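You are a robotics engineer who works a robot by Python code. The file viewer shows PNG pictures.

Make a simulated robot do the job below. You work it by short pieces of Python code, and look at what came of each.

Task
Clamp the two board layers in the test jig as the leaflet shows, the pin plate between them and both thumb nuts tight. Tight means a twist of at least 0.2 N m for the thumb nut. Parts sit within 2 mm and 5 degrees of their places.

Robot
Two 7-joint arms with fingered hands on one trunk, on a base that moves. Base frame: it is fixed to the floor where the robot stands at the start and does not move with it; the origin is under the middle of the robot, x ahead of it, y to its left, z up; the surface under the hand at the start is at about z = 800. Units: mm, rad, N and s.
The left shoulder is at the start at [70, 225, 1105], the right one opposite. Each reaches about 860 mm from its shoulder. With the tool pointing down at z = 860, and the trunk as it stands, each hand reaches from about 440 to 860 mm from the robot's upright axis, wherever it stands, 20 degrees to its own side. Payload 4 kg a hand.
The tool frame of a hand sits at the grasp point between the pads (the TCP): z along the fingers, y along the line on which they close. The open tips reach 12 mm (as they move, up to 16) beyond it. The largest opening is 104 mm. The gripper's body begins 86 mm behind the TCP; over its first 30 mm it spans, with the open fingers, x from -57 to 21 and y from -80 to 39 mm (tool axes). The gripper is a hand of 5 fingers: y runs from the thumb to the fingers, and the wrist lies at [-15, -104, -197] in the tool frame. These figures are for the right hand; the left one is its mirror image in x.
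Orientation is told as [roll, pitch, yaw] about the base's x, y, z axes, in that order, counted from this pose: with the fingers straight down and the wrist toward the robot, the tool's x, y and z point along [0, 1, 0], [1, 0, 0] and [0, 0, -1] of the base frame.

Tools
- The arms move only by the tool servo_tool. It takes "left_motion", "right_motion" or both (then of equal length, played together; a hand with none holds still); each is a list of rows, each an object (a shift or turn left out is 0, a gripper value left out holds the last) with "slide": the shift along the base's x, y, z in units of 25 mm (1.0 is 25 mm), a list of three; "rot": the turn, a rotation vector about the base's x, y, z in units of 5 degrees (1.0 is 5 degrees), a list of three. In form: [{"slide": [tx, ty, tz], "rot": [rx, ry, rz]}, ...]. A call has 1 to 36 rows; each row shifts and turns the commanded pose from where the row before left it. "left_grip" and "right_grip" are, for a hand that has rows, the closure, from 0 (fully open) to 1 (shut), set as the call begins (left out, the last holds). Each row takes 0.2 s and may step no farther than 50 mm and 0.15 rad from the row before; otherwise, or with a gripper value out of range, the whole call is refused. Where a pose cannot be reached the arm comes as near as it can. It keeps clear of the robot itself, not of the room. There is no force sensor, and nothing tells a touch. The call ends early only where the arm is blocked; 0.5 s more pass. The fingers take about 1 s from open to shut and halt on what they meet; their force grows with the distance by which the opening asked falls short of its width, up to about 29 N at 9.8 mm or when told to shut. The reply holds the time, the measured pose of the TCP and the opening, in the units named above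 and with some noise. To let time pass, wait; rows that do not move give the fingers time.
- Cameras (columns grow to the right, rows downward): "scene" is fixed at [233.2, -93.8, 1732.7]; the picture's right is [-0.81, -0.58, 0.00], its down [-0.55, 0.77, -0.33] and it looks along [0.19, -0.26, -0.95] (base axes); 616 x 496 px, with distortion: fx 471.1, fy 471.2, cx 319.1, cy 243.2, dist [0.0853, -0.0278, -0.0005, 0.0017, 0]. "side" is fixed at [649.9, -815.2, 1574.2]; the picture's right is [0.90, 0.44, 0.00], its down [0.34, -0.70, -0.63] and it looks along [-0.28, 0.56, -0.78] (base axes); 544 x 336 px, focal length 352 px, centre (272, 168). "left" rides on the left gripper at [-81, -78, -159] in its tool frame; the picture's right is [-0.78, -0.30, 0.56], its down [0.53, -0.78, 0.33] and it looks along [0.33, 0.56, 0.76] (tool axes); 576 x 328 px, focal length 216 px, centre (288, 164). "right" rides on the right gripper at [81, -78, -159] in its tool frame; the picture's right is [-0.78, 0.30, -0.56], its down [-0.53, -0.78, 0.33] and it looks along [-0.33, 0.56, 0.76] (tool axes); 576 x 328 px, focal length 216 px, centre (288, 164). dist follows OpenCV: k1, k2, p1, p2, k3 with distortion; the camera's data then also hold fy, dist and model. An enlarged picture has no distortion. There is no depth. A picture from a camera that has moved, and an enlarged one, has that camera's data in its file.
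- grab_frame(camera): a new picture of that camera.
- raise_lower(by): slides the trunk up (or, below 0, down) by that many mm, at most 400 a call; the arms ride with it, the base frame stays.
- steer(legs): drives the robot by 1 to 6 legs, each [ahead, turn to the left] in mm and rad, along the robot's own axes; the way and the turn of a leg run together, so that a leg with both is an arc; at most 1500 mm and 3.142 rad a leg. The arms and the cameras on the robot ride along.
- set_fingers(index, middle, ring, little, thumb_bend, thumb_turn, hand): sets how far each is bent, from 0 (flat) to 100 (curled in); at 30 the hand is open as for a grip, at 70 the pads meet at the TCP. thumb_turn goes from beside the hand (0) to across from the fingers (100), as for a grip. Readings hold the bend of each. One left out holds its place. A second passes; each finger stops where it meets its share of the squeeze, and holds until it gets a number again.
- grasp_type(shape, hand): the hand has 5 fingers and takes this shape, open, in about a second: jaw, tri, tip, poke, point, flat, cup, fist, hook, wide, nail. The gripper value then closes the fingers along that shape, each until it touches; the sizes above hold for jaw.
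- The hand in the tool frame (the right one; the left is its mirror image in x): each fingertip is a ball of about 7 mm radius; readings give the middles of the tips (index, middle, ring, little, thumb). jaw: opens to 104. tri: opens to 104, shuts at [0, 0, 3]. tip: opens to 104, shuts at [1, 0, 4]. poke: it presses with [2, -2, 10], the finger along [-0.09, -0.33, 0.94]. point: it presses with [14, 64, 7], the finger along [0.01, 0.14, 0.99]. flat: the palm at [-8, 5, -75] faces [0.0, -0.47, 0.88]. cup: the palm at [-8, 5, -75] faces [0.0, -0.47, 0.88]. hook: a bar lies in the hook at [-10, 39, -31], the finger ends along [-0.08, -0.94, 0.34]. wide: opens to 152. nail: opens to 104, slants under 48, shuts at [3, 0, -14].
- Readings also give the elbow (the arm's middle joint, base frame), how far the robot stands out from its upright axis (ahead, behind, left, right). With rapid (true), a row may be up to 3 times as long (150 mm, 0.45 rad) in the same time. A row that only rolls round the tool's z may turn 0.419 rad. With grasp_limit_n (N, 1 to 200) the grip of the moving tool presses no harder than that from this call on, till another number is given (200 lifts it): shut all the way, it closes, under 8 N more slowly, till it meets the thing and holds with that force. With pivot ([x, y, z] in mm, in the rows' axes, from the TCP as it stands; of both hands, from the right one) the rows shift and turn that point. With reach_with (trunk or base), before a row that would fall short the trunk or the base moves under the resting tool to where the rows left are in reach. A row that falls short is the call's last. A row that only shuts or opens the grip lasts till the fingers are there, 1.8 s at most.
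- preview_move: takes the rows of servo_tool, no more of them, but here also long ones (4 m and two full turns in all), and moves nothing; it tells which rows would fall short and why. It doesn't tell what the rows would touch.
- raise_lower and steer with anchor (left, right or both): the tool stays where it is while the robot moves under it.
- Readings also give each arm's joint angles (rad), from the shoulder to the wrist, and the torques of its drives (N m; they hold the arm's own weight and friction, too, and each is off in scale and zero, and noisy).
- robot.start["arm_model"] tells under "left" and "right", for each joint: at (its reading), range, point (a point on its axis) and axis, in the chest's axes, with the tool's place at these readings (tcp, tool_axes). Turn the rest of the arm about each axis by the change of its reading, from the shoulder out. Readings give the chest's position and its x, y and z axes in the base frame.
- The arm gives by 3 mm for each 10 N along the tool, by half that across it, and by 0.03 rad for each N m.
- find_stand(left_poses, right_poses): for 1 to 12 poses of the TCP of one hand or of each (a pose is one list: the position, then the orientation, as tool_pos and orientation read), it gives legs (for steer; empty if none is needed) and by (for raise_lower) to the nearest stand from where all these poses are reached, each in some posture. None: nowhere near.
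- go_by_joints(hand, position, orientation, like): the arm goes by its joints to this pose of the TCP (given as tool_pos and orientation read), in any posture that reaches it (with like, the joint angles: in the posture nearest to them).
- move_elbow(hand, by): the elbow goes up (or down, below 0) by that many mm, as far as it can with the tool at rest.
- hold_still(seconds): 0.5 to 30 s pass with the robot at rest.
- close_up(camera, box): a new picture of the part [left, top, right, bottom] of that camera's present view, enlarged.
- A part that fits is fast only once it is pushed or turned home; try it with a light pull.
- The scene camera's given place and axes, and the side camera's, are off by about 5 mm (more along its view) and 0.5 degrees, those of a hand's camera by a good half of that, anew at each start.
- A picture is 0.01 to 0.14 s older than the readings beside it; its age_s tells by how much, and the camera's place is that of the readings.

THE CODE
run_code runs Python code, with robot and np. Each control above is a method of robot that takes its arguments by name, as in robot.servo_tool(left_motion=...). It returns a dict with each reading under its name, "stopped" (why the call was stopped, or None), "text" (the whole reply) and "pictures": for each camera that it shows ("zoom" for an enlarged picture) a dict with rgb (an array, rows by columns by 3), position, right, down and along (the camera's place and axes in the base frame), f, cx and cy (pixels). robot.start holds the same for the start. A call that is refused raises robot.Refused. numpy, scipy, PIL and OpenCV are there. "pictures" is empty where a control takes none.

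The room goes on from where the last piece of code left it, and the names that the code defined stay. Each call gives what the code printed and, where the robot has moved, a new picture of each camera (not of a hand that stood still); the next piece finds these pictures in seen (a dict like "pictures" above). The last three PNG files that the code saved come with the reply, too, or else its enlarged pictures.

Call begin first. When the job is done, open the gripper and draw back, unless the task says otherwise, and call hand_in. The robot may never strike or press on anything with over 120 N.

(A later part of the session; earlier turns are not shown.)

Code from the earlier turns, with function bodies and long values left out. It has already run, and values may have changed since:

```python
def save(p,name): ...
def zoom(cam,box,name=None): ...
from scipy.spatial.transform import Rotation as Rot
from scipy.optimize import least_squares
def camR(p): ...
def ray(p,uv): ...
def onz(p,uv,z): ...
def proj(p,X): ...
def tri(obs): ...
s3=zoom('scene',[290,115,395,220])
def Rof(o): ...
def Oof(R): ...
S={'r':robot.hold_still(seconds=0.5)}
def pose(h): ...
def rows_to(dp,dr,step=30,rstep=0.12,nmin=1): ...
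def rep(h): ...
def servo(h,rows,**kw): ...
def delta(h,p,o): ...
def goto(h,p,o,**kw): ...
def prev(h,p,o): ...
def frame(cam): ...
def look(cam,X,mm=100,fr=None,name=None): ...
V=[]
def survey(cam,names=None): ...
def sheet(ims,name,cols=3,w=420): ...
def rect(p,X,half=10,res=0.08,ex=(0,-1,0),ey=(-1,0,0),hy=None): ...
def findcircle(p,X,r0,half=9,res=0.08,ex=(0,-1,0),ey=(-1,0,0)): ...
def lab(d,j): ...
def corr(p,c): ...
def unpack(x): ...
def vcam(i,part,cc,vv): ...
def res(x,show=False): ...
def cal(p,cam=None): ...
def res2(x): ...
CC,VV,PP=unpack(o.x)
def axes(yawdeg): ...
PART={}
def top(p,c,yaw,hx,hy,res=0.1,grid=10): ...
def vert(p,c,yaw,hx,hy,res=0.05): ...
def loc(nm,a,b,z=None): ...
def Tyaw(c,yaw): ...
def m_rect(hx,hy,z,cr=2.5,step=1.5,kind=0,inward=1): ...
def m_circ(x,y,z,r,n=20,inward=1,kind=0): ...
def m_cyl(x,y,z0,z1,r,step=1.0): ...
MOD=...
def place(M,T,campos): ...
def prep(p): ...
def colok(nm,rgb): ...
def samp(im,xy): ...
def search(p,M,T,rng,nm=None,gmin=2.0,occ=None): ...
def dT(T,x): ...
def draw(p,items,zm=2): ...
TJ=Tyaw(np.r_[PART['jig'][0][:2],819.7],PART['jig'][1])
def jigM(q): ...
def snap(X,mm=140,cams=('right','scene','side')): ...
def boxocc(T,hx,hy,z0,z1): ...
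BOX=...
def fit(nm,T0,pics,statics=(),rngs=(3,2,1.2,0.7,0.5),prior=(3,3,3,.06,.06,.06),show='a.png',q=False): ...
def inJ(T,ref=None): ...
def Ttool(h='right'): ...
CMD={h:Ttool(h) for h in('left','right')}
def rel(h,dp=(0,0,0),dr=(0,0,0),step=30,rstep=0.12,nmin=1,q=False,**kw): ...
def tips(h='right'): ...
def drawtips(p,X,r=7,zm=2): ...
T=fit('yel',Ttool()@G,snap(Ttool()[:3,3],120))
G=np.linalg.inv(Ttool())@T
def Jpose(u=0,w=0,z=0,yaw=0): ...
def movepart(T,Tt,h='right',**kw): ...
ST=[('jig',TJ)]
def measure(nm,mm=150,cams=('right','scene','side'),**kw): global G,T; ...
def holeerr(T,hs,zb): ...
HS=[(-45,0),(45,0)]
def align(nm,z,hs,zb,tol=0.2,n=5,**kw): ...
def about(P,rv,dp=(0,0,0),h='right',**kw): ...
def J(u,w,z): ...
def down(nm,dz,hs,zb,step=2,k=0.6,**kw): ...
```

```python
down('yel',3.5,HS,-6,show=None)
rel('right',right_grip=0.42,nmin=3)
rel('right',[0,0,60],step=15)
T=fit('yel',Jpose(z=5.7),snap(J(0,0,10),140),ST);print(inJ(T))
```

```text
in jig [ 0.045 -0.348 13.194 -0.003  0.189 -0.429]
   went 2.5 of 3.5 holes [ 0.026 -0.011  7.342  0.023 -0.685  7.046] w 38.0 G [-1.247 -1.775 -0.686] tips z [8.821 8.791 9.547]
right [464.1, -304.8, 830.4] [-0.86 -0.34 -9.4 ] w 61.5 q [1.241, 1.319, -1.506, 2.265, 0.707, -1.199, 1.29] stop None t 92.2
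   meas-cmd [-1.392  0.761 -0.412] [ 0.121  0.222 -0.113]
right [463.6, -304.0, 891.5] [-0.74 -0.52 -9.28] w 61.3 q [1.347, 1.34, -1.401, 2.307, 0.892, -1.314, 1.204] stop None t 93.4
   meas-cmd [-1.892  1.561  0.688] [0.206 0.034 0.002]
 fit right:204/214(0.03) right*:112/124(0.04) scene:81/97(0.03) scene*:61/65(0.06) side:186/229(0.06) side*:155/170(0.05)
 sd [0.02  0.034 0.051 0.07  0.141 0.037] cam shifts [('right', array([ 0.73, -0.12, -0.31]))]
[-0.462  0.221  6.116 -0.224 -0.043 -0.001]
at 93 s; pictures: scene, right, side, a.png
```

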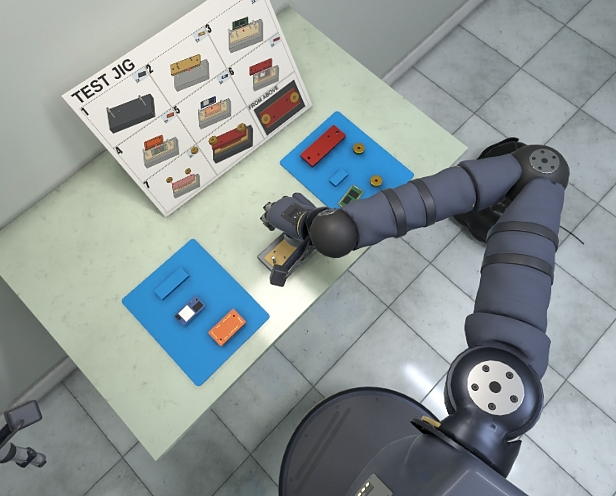

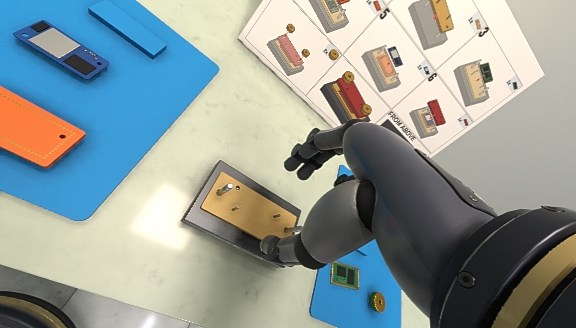

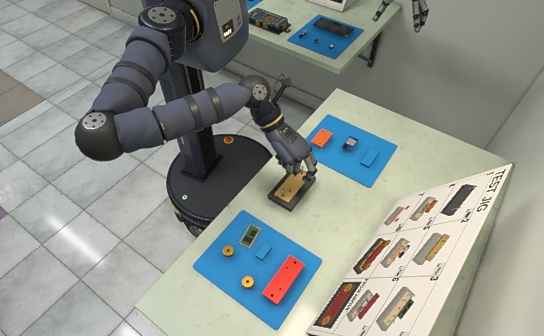

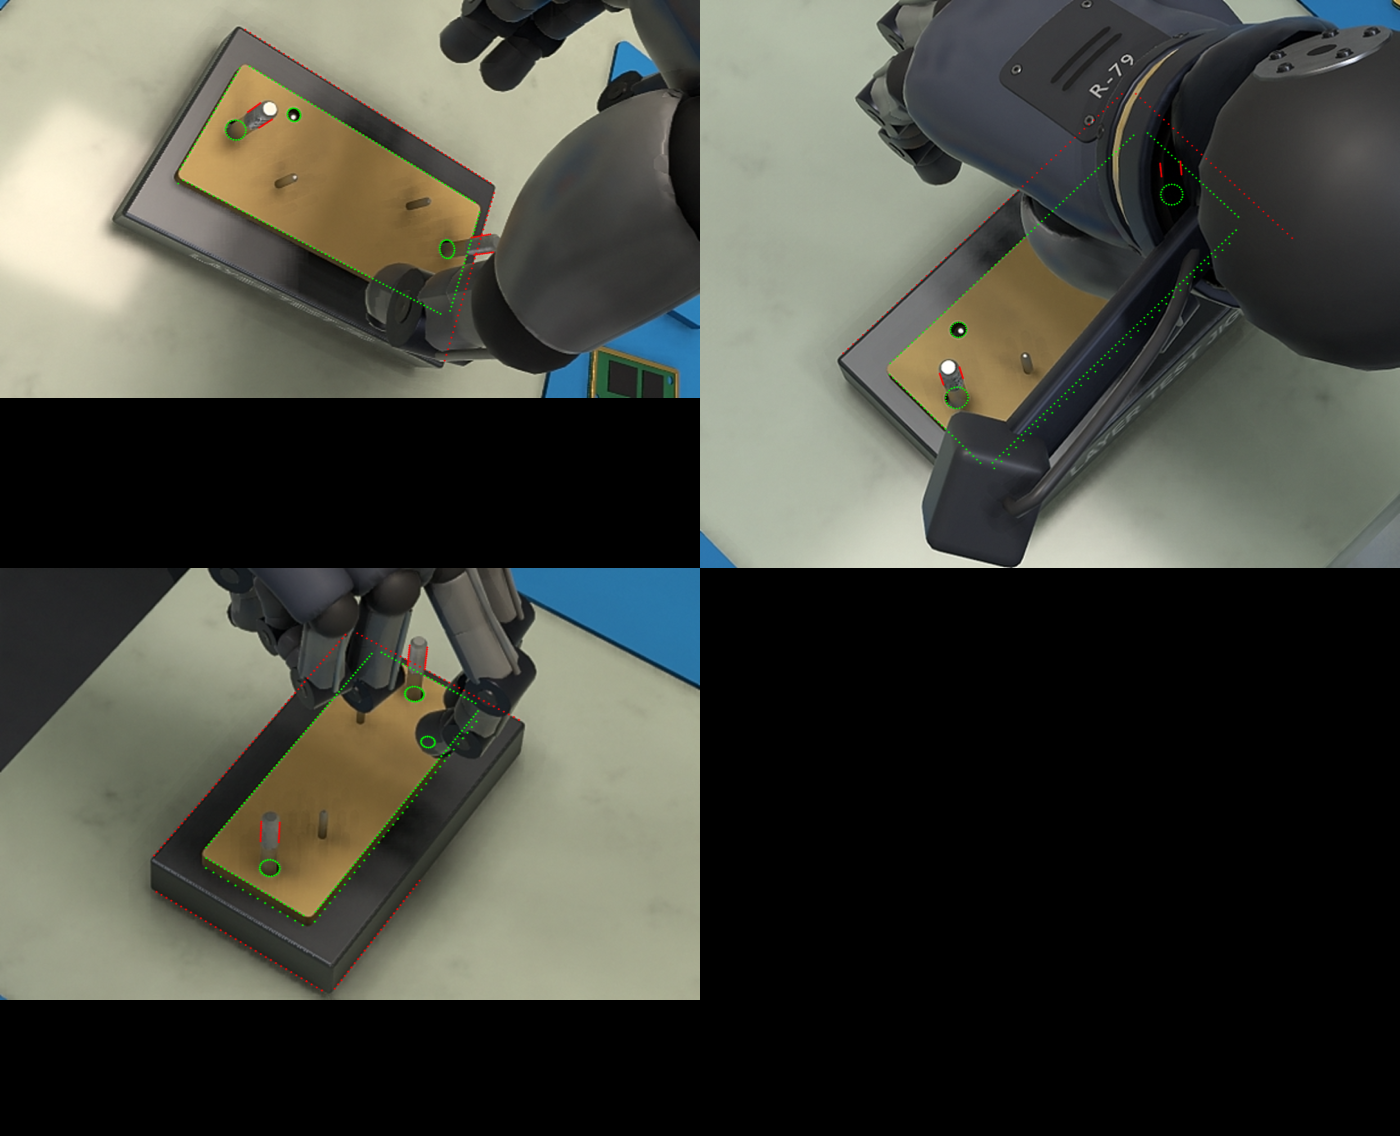

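```python
TY=T.copy()
cg,yg=PART['grn'];print(cg,yg)
goto('right',[cg[0],cg[1],900],[0,0,0]);print(S['r']['text'].split('right joints')[1][:80])
def pv(h,legs):
    rows=[]
    for dp,dy in legs: rows+=rows_to(np.array(dp,float),np.radians([0,0,dy]),step=100,rstep=0.3)
    return robot.preview_move(**{h+'_motion':rows})['text']
for dy in [90,120,180,-90,-120,-180]:
    print(dy,pv('right',[([0,0,0],dy),([0,0,-100],0)])[:420].split('right fingertips')[0])
print('jig171',pv('right',[([35,171,0],0),([0,0,0],171),([0,0,-70],0)])[:420])
S['r']=robot.grasp_type(shape='nail',hand='right')
r=rel('right',right_grip=0.6,nmin=4);print(r['right_fingertips'])
```

```text
[ 427.492 -476.764  804.212] -0.37309695626835193
right [428.0, -475.5, 900.5] [ 0.11 -0.11  0.23] w 61.3 q [1.384, 1.791, -1.436, 2.042, 1.395, -0.887, 0.323] stop None t 95.2
   meas-cmd [-1.384  2.825  1.188] [ 0.312 -0.047  0.231]
 allow a turn about the tool's z of: [2.618, -3.142]
trunk travel left (down, up
90 every row is in reach

120 every row is in reach

180 every row is in reach

-90 every row is in reach

-120 every row is in reach

-180 every row is in reach

jig171 every row is in reach
right fingertips at the last pose, as now bent (base frame): [[425.0, -309.0, 826.0], [428.0, -292.0, 826.0], [475.0, -283.0, 886.0], [478.0, -273.0, 892.0], [502.0, -313.0, 827.0]]
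right [428.0, -475.4, 900.4] [ 0.   -0.11  0.11] w 41.9 q [1.382, 1.791, -1.435, 2.042, 1.391, -0.888, 0.326] stop None t 98.0
   meas-cmd [-1.384  2.925  1.088] [ 0.198 -0.047  0.116]
[[1.0, 28.6, -13.9], [-8.3, -3.3, -46.4], [-25.2, -6.9, -55.2], [-36.1, -7.9, -62.1], [0.6, -29.1, -14.7]]
at 98 s; pictures: scene, right, side
```

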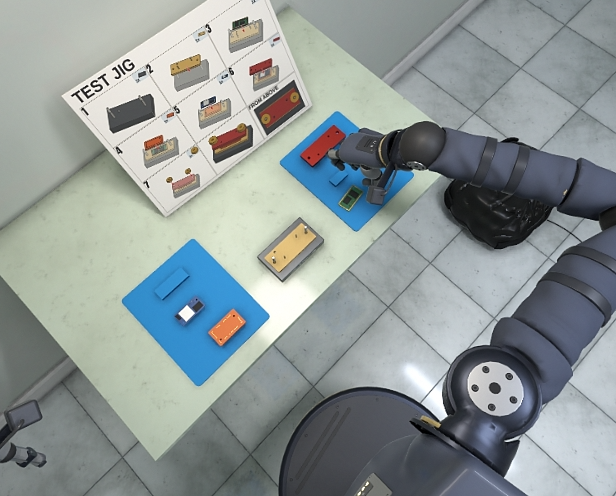

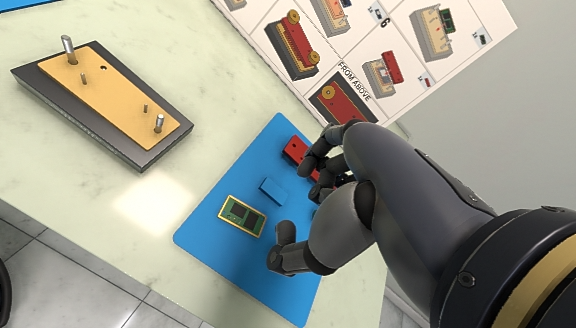

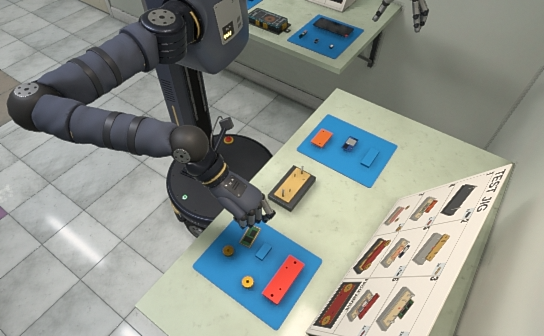

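```python
for uv in [(245,309),(305,254),(336,282),(276,337)]: print('riser',onz(cal(s3,'scene'),uv,810.8))
def leftcam(cp,o):
    R=Rof(np.radians(o));return np.array(cp)-R@np.array([-81,-78,-159.])
o_=[0,-72,-88];p_=leftcam([410,60,910],o_);print(p_)
prev('left',p_,o_)
goto('left',[540,100,1060],[0,-30,-50])
goto('left',p_,o_);print(S['r']['left_elbow'])
X=tips()[[0,4]]
sheet([drawtips(cal(look('left',X.mean(0),70)),X),drawtips(cal(look('right',X.mean(0),70)),X)],'a.png',cols=2,w=800)
```

```text
riser [ 488.618 -482.276  810.8  ]
riser [ 481.941 -521.224  810.8  ]
riser [ 462.187 -517.465  810.8  ]
riser [ 469.002 -478.727  810.8  ]
[ 497.069 -112.388  935.049]
every row is in reach
left fingertips at the last pose, as now bent (base frame): [[492.0, -134.0, 991.0], [509.0, -135.0, 992.0], [526.0, -131.0, 994.0], [540.0, -112.0, 997.0], [497.0, -97.0, 880.0]]
left [540.3, 100.1, 1062.0] [ -0.11 -29.85 -50.02] w 103.6 q [1.216, 0.937, -0.867, 2.039, 1.382, -0.874, 0.18] stop None t 100.2
   meas-cmd [0.3 0.4 2.1] [0.161 0.397 0.328]
STOPPED stopped in row 8 (left hand): the arm was blocked; the commanded pose is now the measured one
left [511.3, -46.2, 974.6] [ -4.13 -59.64 -73.45] w 103.6 q [0.7, 0.546, -0.771, 1.81, 2.096, -0.532, -1.051] stop stopped in row 8 (left hand): the arm was blocked; the commanded pose is now the measured one t 103.0
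   meas-cmd [14.531 66.588 41.651] [12.263  4.069 10.856]
[267.0, 385.4, 893.2]
at 103 s; pictures: scene, left, side, a.png
```

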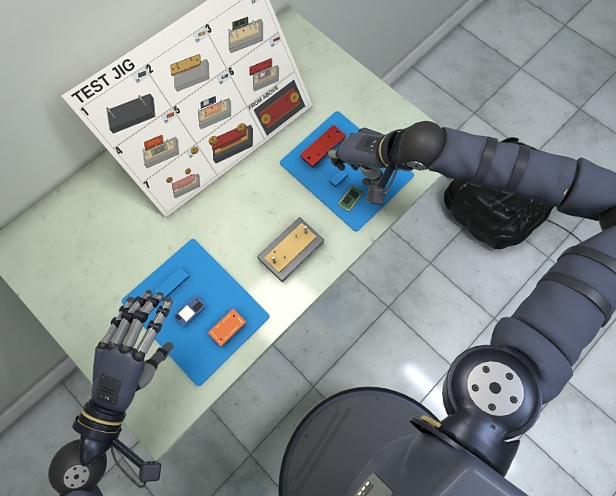

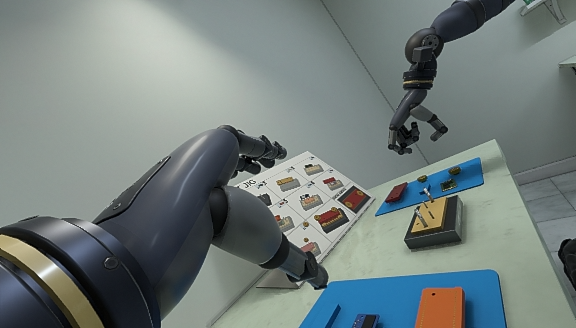

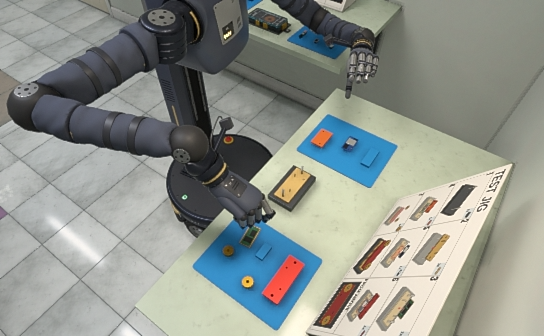

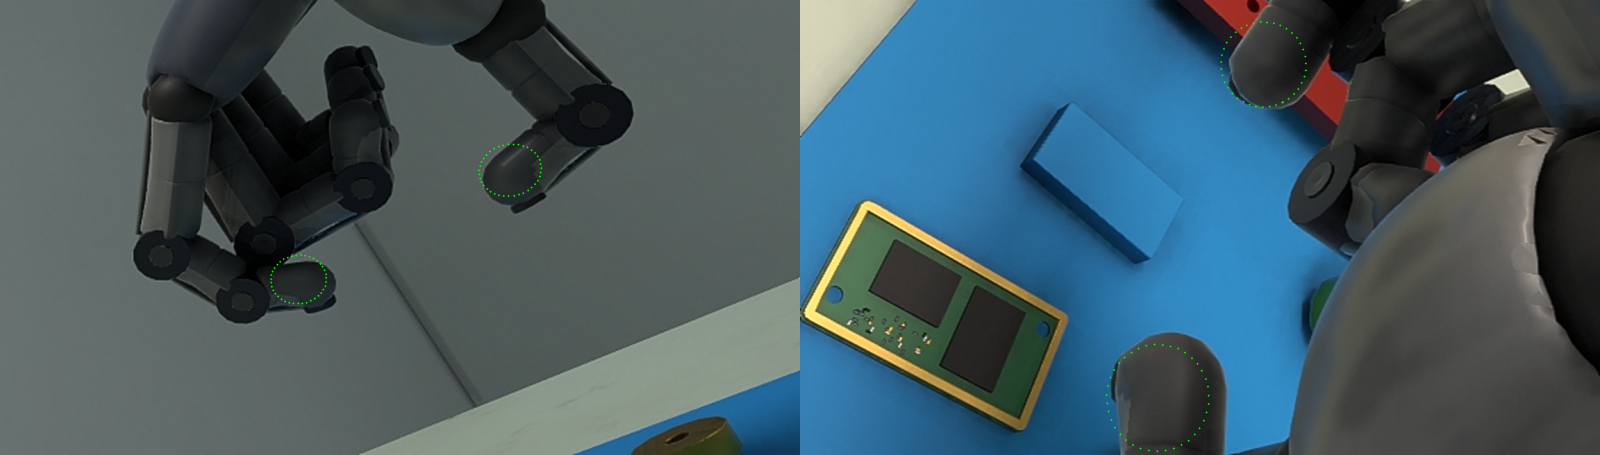

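```python
print(S['r']['text'])
za=zoom('side',[225,0,400,108],'a.png')
b0=robot.start['pictures']['side']['rgb'][0:108,225:400];b1=frame('side')['rgb'][0:108,225:400];b2=V[4]['fr']['rgb'][0:108,225:400]
sheet([b0,b2,b1],'b.png',cols=2,w=700)
print(proj(cal(za),S['r']['left_elbow']))
```

```text
clock: 103.0
left_tool_pos: [511.3, -46.2, 974.6]
left_orientation: [-0.072, -1.041, -1.282]
left_width: 103.6
left_shape: jaw
left_bend: [30.0, 30.0, 30.0, 30.0, 30.0, 97.0]
left_fingertips: [[-6.0, 58.2, 3.5], [10.8, 58.9, 4.3], [27.9, 60.2, 0.2], [43.0, 56.7, -18.9], [0.5, -59.2, 0.7]]
left_joint angles: [0.7, 0.546, -0.771, 1.81, 2.096, -0.532, -1.051]
left_joint torques: [13.77, 1.12, 6.43, 4.43, 0.47, 0.53, 0.01]
left_elbow: [267.0, 385.4, 893.2]
right_tool_pos: [427.9, -475.6, 900.7]
right_orientation: [0.002, -0.002, 0.004]
right_width: 41.9
right_shape: nail
right_bend: [63.0, 93.0, 95.0, 96.0, 42.0, 100.0]
right_fingertips: [[1.0, 28.6, -13.9], [-8.3, -3.3, -46.4], [-25.2, -6.9, -55.2], [-36.1, -7.9, -62.1], [0.6, -29.1, -14.7]]
right_joint angles: [1.382, 1.791, -1.433, 2.042, 1.391, -0.888, 0.326]
right_joint torques: [4.42, 3.54, 7.61, -0.71, -0.13, 0.71, -0.05]
right_elbow: [17.7, -550.4, 1115.6]
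left joints allow a turn about the tool's z of: [2.793, -0.349]
trunk travel left (down, up): [-598.0, 342.0]
robot x, y, heading: [2.8, -0.5, -0.002]
stands out: [568.0, 270.0, 463.0, 612.0]
chest position: [-0.4, -0.6, 1103.2]
chest axes: [[1.0, 0.0002, -0.0001], [-0.0002, 1.0, 0.0006], [0.0001, -0.0006, 1.0]]
stopped in row 8 (left hand): the arm was blocked; the commanded pose is now the measured one
Traceback (most recent call last):
  File "code35", line 6, in <module>
    print(proj(cal(za),S['r']['left_elbow']))
               ~~~^^^^
  File "code16", line 3, in cal
    q=corr(p,CC[cam or p['cam']]);return q
                       ~^^^^^^^
KeyError: 'cam'
at 103 s; pictures: a.png, b.png
```

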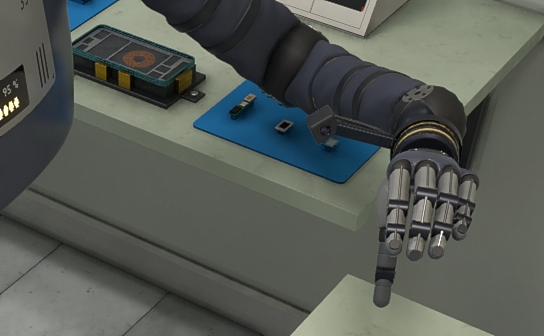

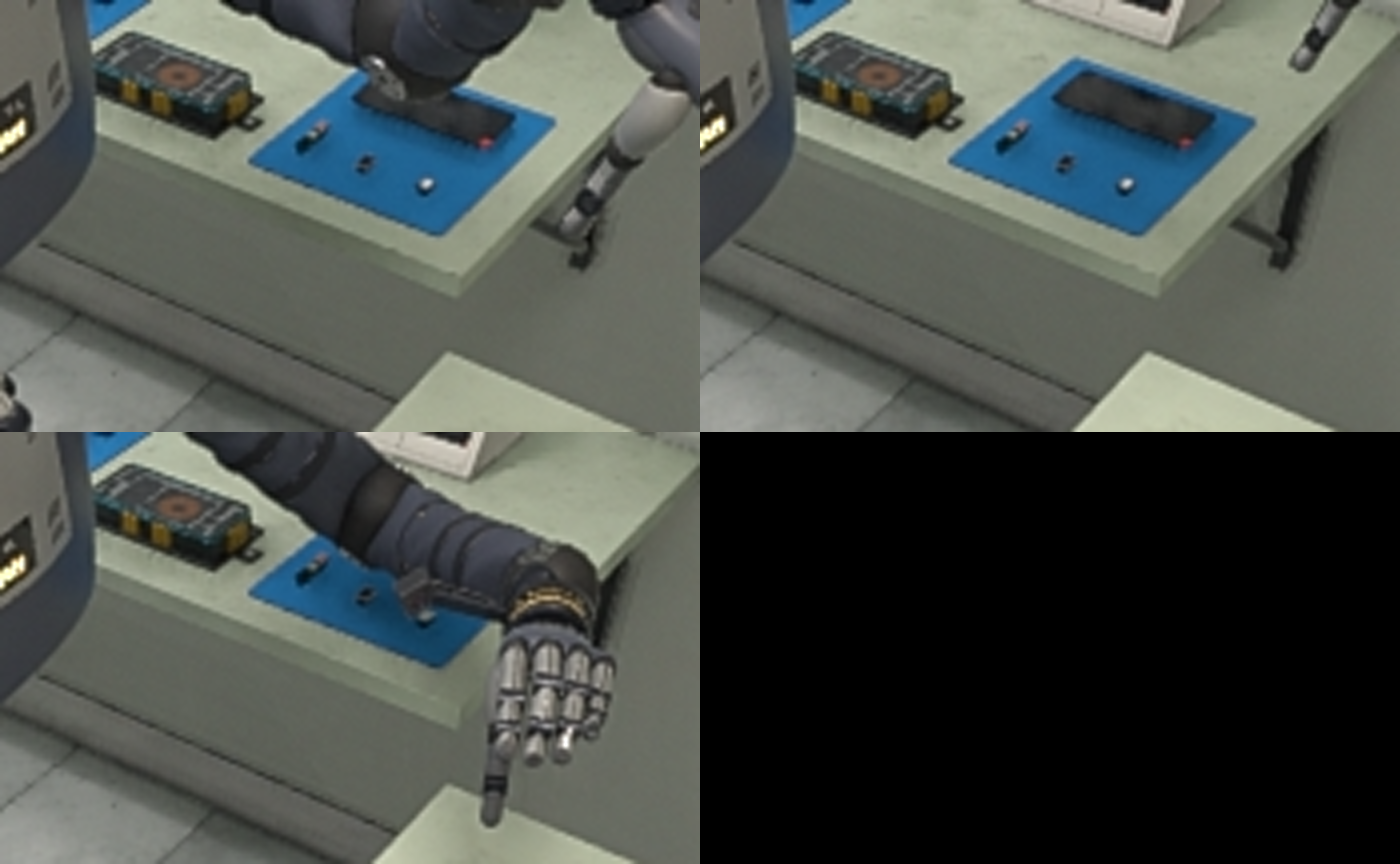

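```python
CMD['left']=Ttool('left')
goto('left',[530,40,1040],[0,-42,-58],step=15);print(S['r']['left_elbow'])
goto('left',[540,100,1075],[0,-25,-45],step=15);print(S['r']['left_elbow'])
fs=frame('side');b1=fs['rgb'][0:108,225:400]
za=zoom('side',[265,0,385,74],'a.png')
sheet([b2,b1,np.clip(np.abs(b1.astype(int)-b2)*3,0,255).astype(np.uint8)],'b.png',cols=2,w=700)
sc_=cal(fs,'side')
for uv in [(339,68),(300,24),(350,34),(315,22)]: print(uv,onz(sc_,uv,803))
```

```text
left [530.6, 39.7, 1039.8] [  0.06 -42.23 -57.64] w 103.6 q [1.257, 0.942, -1.14, 2.07, 1.323, -0.433, 0.164] stop None t 105.2
   meas-cmd [ 0.6 -0.3 -0.2] [-0.169 -0.157  0.399]
[270.7, 483.5, 1042.0]
left [539.8, 98.8, 1074.7] [ -0.11 -24.69 -45.15] w 103.6 q [1.497, 0.955, -1.115, 2.032, 1.374, -0.915, 0.363] stop None t 106.6
   meas-cmd [ 0.4 -1.5 -0.5] [0.095 0.017 0.171]
[276.1, 482.5, 1096.3]
(339, 68) [398.221 262.222 803.   ]
(300, 24) [151.527 480.75  803.   ]
(350, 34) [363.189 498.267 803.   ]
(315, 22) [201.934 523.092 803.   ]
at 107 s; pictures: scene, left, side, a.png, b.png
```

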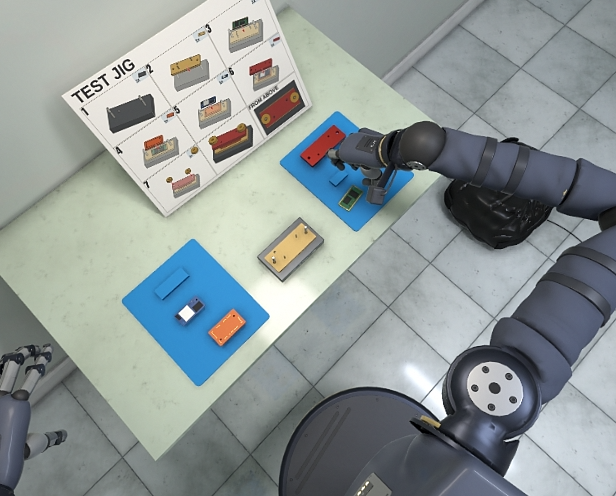

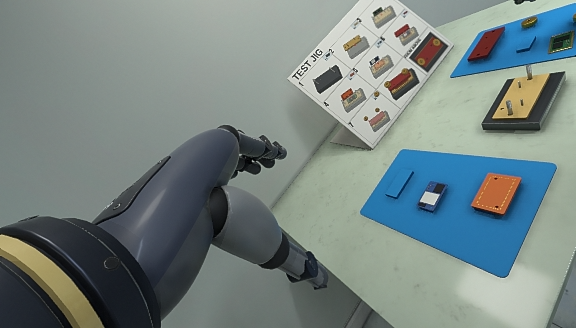

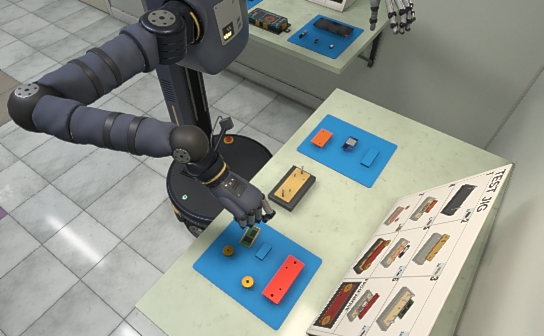

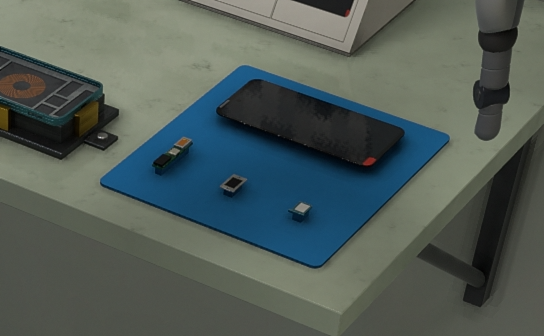

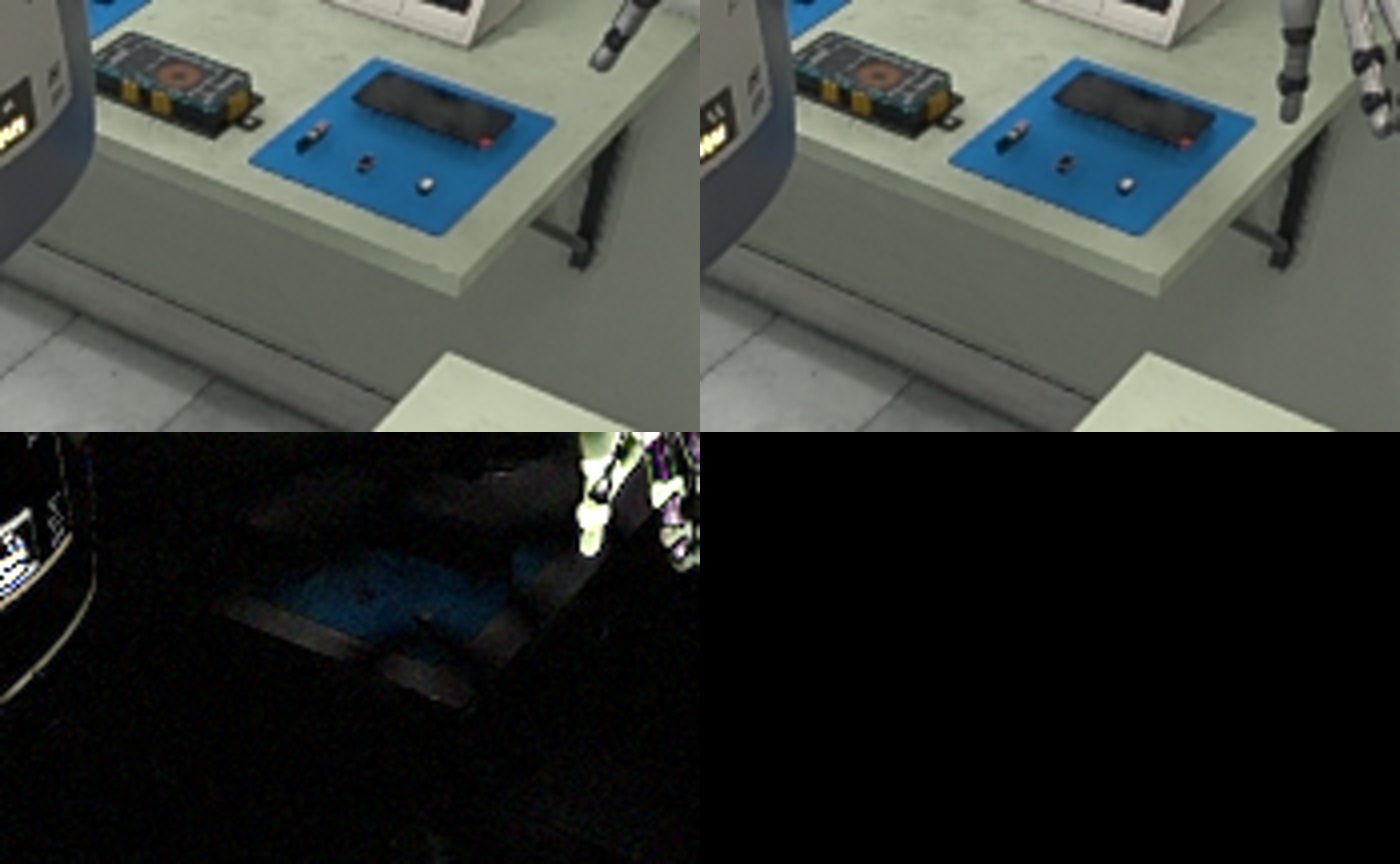

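```python
def safe(h,p,o=None,dyaw=None,zmin=985,step=25,chunk=3,**kw):
    if dyaw is not None: dp=np.array(p,float)-pose(h)[0];dr=np.radians([0,0,dyaw])
    else: dp,dr=delta(h,p,o)
    n=max(1,int(np.ceil(max(np.linalg.norm(dp)/step,np.linalg.norm(dr)/0.1)/chunk)))
    E=[]
    for i in range(n):
        r=rel(h,dp/n,dr/n,step=step,rstep=0.1,q=True,**kw);e=r[h+'_elbow'];E.append([int(x) for x in e])
        if r['stopped']: rep(h);print(E);return False
        if e[2]<zmin: print('ELBOW LOW',E);rep(h);return False
    rep(h);print('  elbows',E);return True
safe('right',[cg[0],cg[1]+9,910],dyaw=179.4)
```

```text
right [429.0, -472.4, 909.5] [  0.     0.23 179.91] w 42.2 q [1.881, 1.098, -2.07, 1.388, 1.911, -2.009, -2.882] stop None t 117.5
  elbows [[24, -552, 1113], [35, -553, 1110], [59, -556, 1104], [89, -554, 1103], [118, -552, 1096], [144, -545, 1096], [175, -538, 1095], [197, -528, 1094], [211, -525, 1124], [225, -513, 1143], [231, -510, 1160]]
at 118 s; pictures: scene, right, side
```

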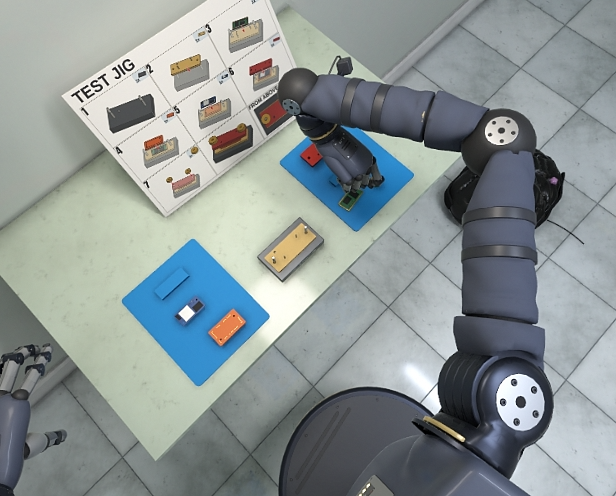

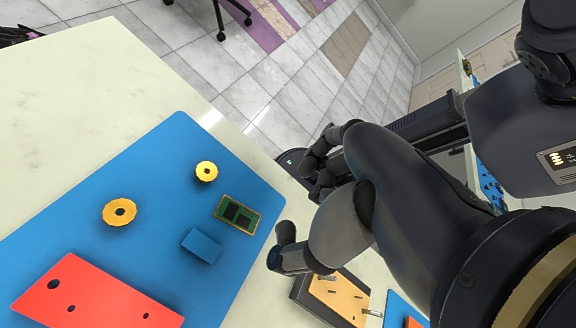

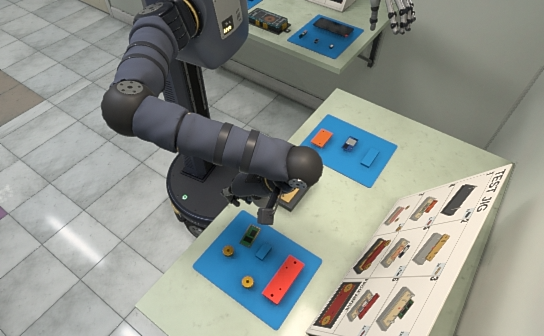

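```python
def sh(M,a,b): M=M.copy();M[:,0]+=a;M[:,1]+=b;return M
def chip(u0,u1,w0,w1,h):
    a,b=(u1-u0)/2,(w1-w0)/2
    return sh(np.vstack([m_rect(a,b,h,cr=0.8,step=1,kind=4),m_rect(a,b,0,cr=0.8,step=1,kind=1)]),(u0+u1)/2,(w0+w1)/2)
def grnM(q):
    A=m_rect(28.7,14.7,2,cr=2.5,step=1);A[:,0]*=q[0]/28.7;A[:,1]*=q[1]/14.7;A[:,2]=q[4]
    B=m_rect(26.7,12.7,2,cr=1,step=1,inward=-1);B[:,0]*=q[2]/26.7;B[:,1]*=q[3]/12.7;B[:,2]=q[4]
    return np.vstack([A,B,chip(0,18,-10,3,q[5]),chip(-18,-4,-10,10,q[5]),m_circ(-24,-9,0,1.9,kind=2),m_circ(24,7,0,1.9,kind=2)])
_colok=colok
def colok(nm,rgb):
    if nm=='grn':
        r,g,b=rgb.T;return (r>g*0.99)&(g>b*1.15)&(r+g+b>90)
    return _colok(nm,rgb)
TG0=Tyaw(cg,yg+180)
gv=[prep(vcam(i,'grn',CC,VV)) for i in [2,6,7,10,12,16,17,18]]
q=np.r_[28.7,14.7,26.7,12.7,2,1,np.zeros(6)]
for rng in [0.9,0.6,0.4]:
    obs=[search(p,grnM(q),dT(TG0,q[6:]),rng,'grn') for p in gv]
    def rs(q):
        M=grnM(q);return np.concatenate([((proj(p,place(M[i],dT(TG0,q[6:]),p['position'])[0])-uv)*nn).sum(1)/sc for p,(i,uv,nn,sc) in zip(gv,obs)])
    o=least_squares(rs,q,loss='cauchy',f_scale=rng/4);q=o.x;print(q,np.median(abs(o.fun)),len(o.fun))
MOD['grn']=grnM(q);TG0=dT(TG0,q[6:]);BOX['grn']=(30,16,-1.5,2.5)
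safe('right',[cg[0],cg[1]+9.5,830],[0,0,179.6],step=15)
T=fit('grn',TG0,snap(cg,80),rngs=(1.5,1,0.6,0.4));print(inJ(T,TG0));print(tips()[[0,4]])
```

```text
[28.359 14.491 26.636 12.595  1.244  0.958  0.005  0.039 -0.016 -0.     0.002 -0.002] 0.06072327346193802 3129
[28.356 14.491 26.641 12.598  1.238  0.948  0.006  0.038 -0.002 -0.     0.002 -0.002] 0.0589302361236522 3130
[28.354 14.492 26.649 12.602  1.245  0.946  0.006  0.035  0.008 -0.001  0.002 -0.002] 0.05507589729604105 3136
right [425.8, -464.9, 830.1] [ -0.11   0.   179.34] w 42.2 q [1.773, 1.07, -2.121, 1.382, 1.913, -1.852, -2.88] stop None t 119.8
  elbows [[235, -508, 1147], [243, -506, 1131]]
 fit right:419/434(0.05) scene:8/14(0.09) side:288/451(0.09)
 sd [0.055 0.081 0.178 0.175 0.234 0.085] cam shifts [('right', array([-0.19, -0.24, -0.91]))]
[ 0.205  0.126 -0.38  -0.468 -0.283  0.007]
[[ 397.19  -465.596  843.998]
 [ 454.891 -465.867  844.799]]
at 120 s; pictures: scene, right, side, a.png
```

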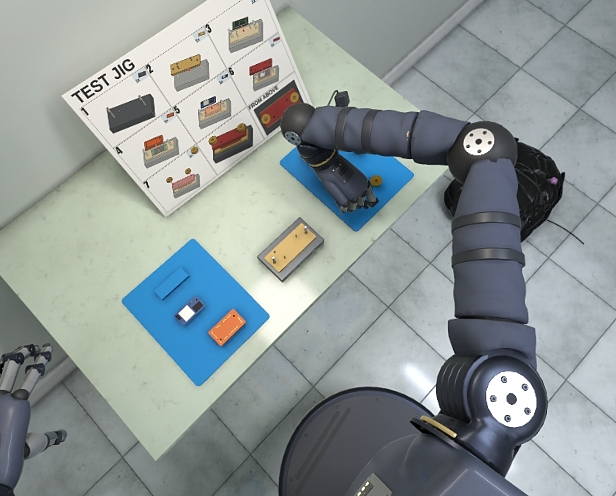

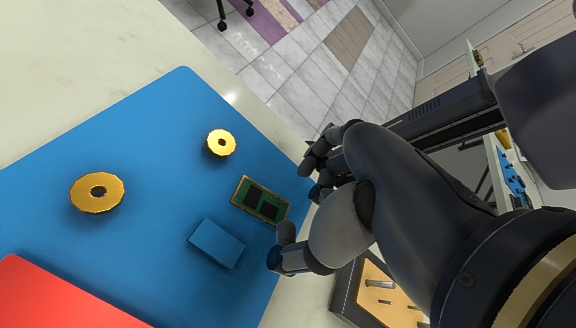

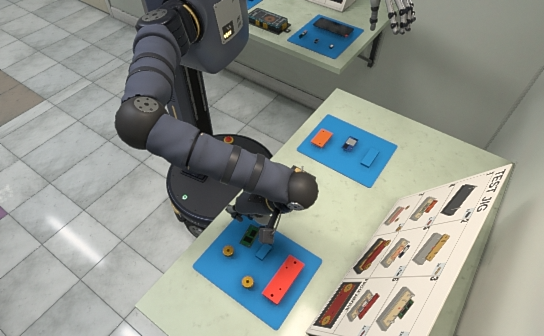

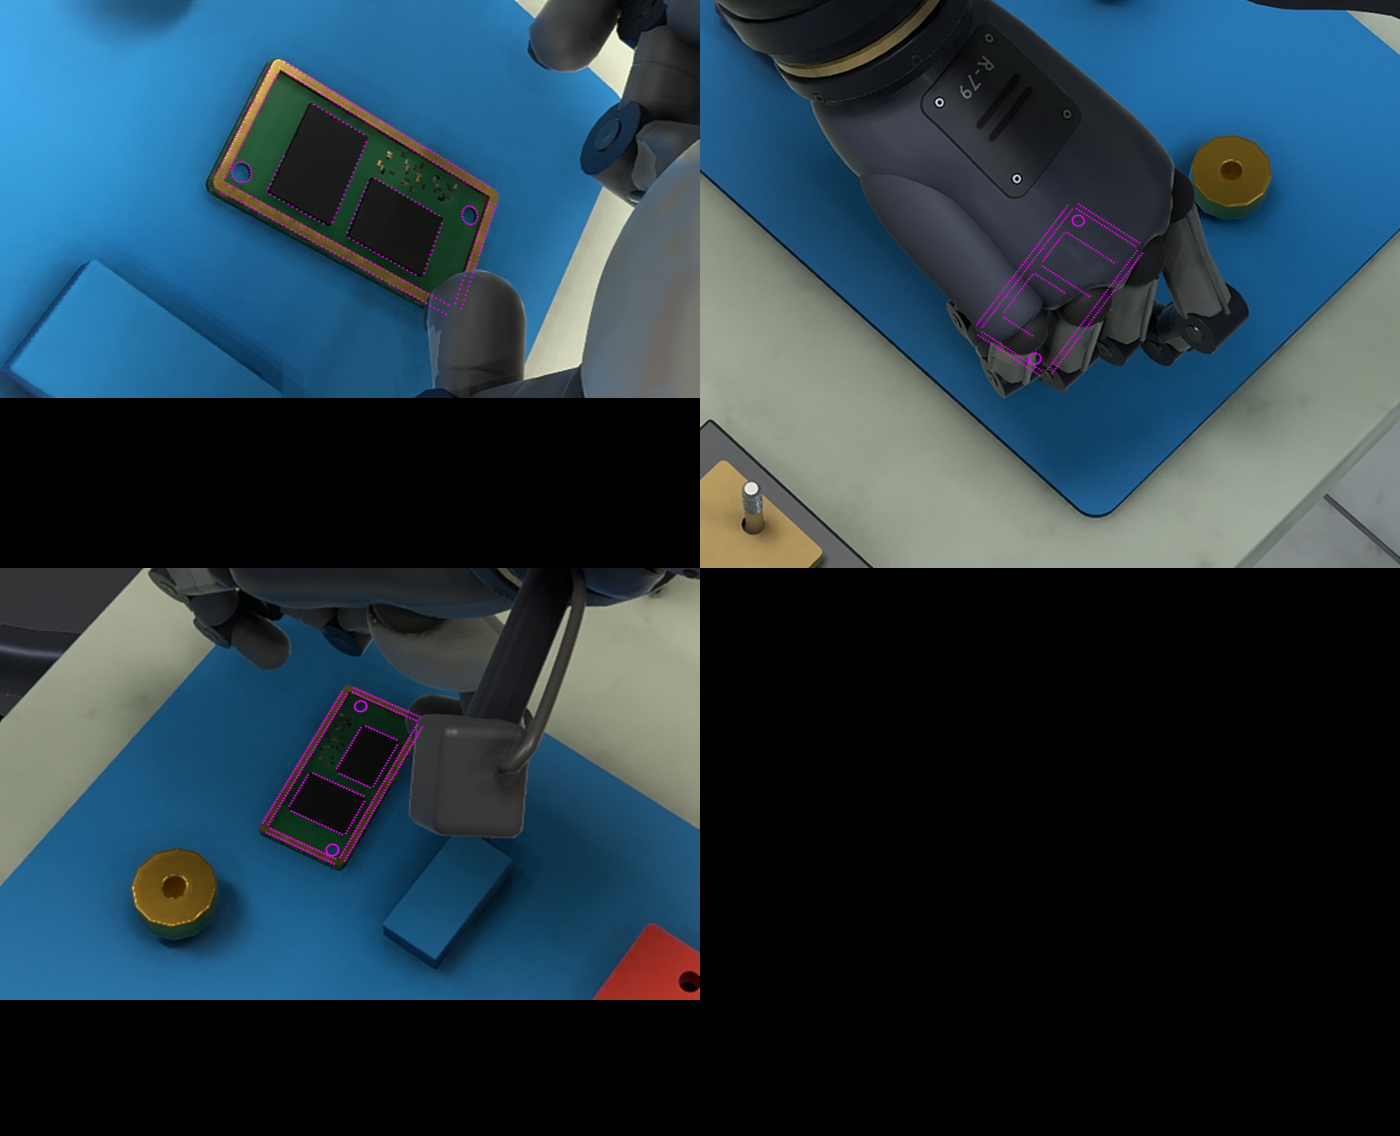

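```python
def truepose(statics,X,mm=90,h='right',show=None,rngs=(2,1.2,0.7,0.5)):
    pics=snap(X,mm,(h,));p0=pics[0]
    fit(None,np.eye(4),pics,statics,rngs=rngs,show=show,q=True)
    p1=S['pics'][0];Rd=camR(p1).T@camR(p0);T0=Ttool(h);T1=np.eye(4)
    T1[:3,:3]=Rd@T0[:3,:3];T1[:3,3]=p1['position']+Rd@(T0[:3,3]-p0['position'])
    print('  true',T1[:3,3],np.degrees(Oof(T1[:3,:3])),'read',T0[:3,3]);return T1
def goT(Tt,Tn,h='right',**kw):
    return rel(h,Tn[:3,3]-Tt[:3,3],Rot.from_matrix(Tn[:3,:3]@Tt[:3,:3].T).as_rotvec(),**kw)
def Tpo(p,o):
    T=np.eye(4);T[:3,:3]=Rof(np.radians(o));T[:3,3]=p;return T
SG=[('grn',TG0)]
Tt=truepose(SG,cg)
for z in [812,804]:
    goT(Tt,Tpo([427.5,-467.0,z],[0,0,179.6]),step=6,q=True);Tt=truepose(SG,cg)
X=np.array(S['r']['right_fingertips'])[[0,4]]@Tt[:3,:3].T+Tt[:3,3];print(X)
sheet([drawtips(p,X) for p in snap(cg+[10,5,5],80,('right','side','left'))],'a.png',cols=2,w=700)
```

```text
true [ 425.836 -465.486  829.645] [ -0.041  -0.036 179.322] read [ 425.8 -464.9  830.1]
  true [ 428.312 -465.536  813.983] [ -0.19   -0.173 179.816] read [ 428.  -466.4  812.3]
  true [ 427.762 -469.113  803.502] [  0.268   0.039 179.341] read [ 427.6 -468.   803.4]
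[[ 399.142 -469.72   817.384]
 [ 456.848 -469.981  818.226]]
at 122 s; pictures: scene, right, side, a.png
```

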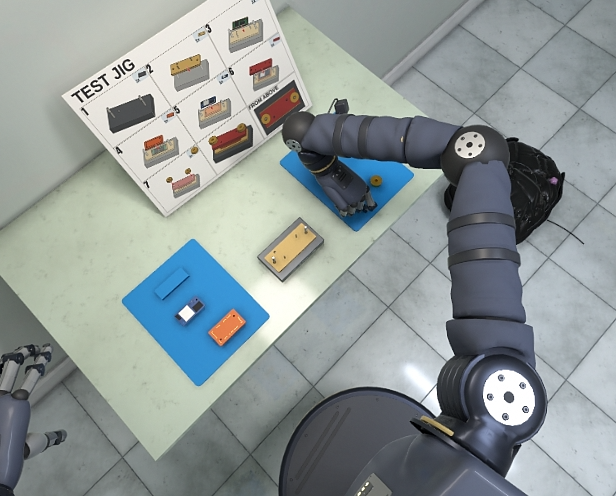

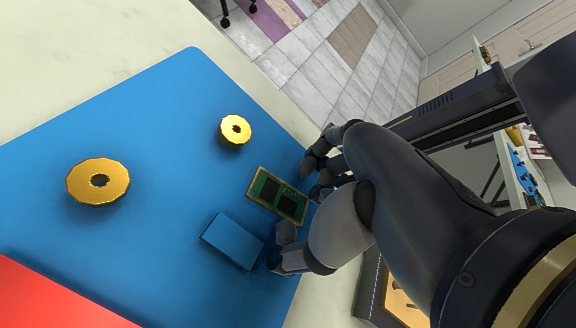

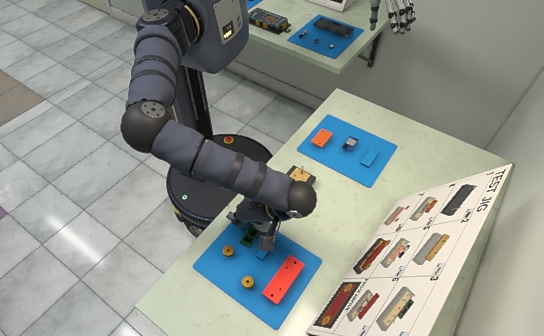

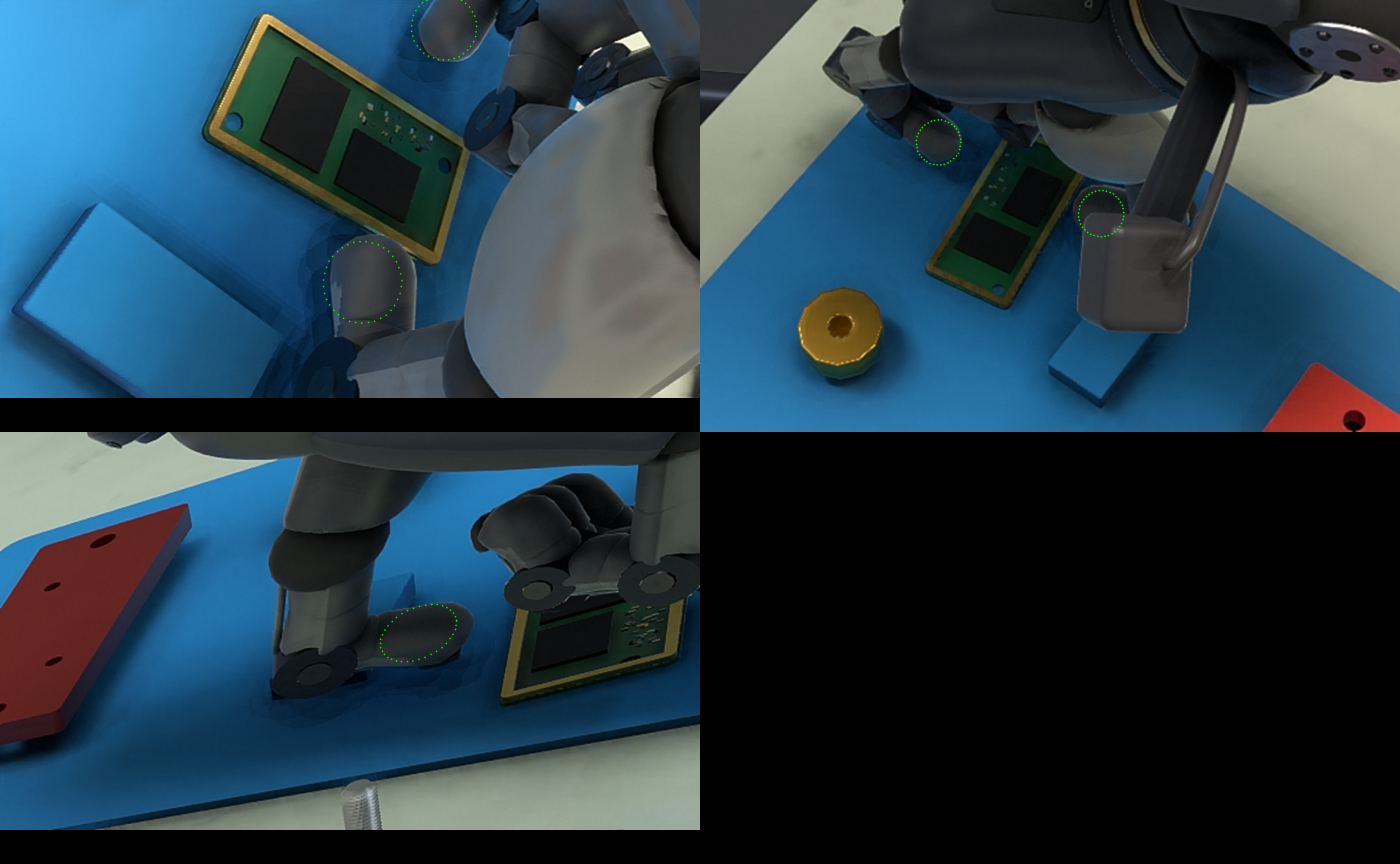

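```python
for d in [[0,1.5,-3],[0,0,-1.5],[0,0,-1.5],[0,0,-1.0]]:
    r=rel('right',d,q=True,step=2);Tt=truepose(SG,cg);print('    ',r['right_width'],r['right_fingertips'][0],r['right_fingertips'][4],r['right_joint torques'])
X=np.array(S['r']['right_fingertips'])[[0,4]]@Tt[:3,:3].T+Tt[:3,3];print(X)
sheet([drawtips(p,X) for p in snap(cg+[10,5,5],80,('right','side','left'))],'a.png',cols=2,w=700)
```

```text
true [ 427.823 -466.384  799.97 ] [  0.095  -0.002 179.367] read [ 427.4 -465.5  798.5]
     42.2 [1.0, 28.6, -13.9] [0.6, -29.1, -14.7] [13.3, -0.94, 6.01, -1.75, 0.17, -0.67, -0.08]
  true [ 427.63  -466.592  796.494] [  0.093   0.048 179.427] read [ 427.6 -466.1  796.6]
     42.2 [1.0, 28.6, -13.9] [0.6, -29.1, -14.7] [13.1, -1.51, 6.03, -1.78, 0.2, -0.71, -0.07]
  true [ 426.901 -468.01   798.06 ] [  0.09    0.03  179.447] read [ 426.9 -467.1  797.7]
     42.2 [1.0, 28.6, -13.9] [0.6, -29.1, -14.7] [13.29, -1.51, 6.23, -1.48, 0.2, -0.73, -0.08]
  true [ 427.005 -467.999  797.896] [  0.204   0.032 179.329] read [ 426.8 -467.   797.4]
     42.0 [1.0, 28.6, -13.9] [0.6, -29.1, -14.7] [12.58, -1.4, 5.78, -1.6, 0.18, -0.41, -0.09]
[[ 398.392 -468.614  811.784]
 [ 456.084 -468.887  812.613]]
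at 124 s; pictures: scene, right, side, a.png
```

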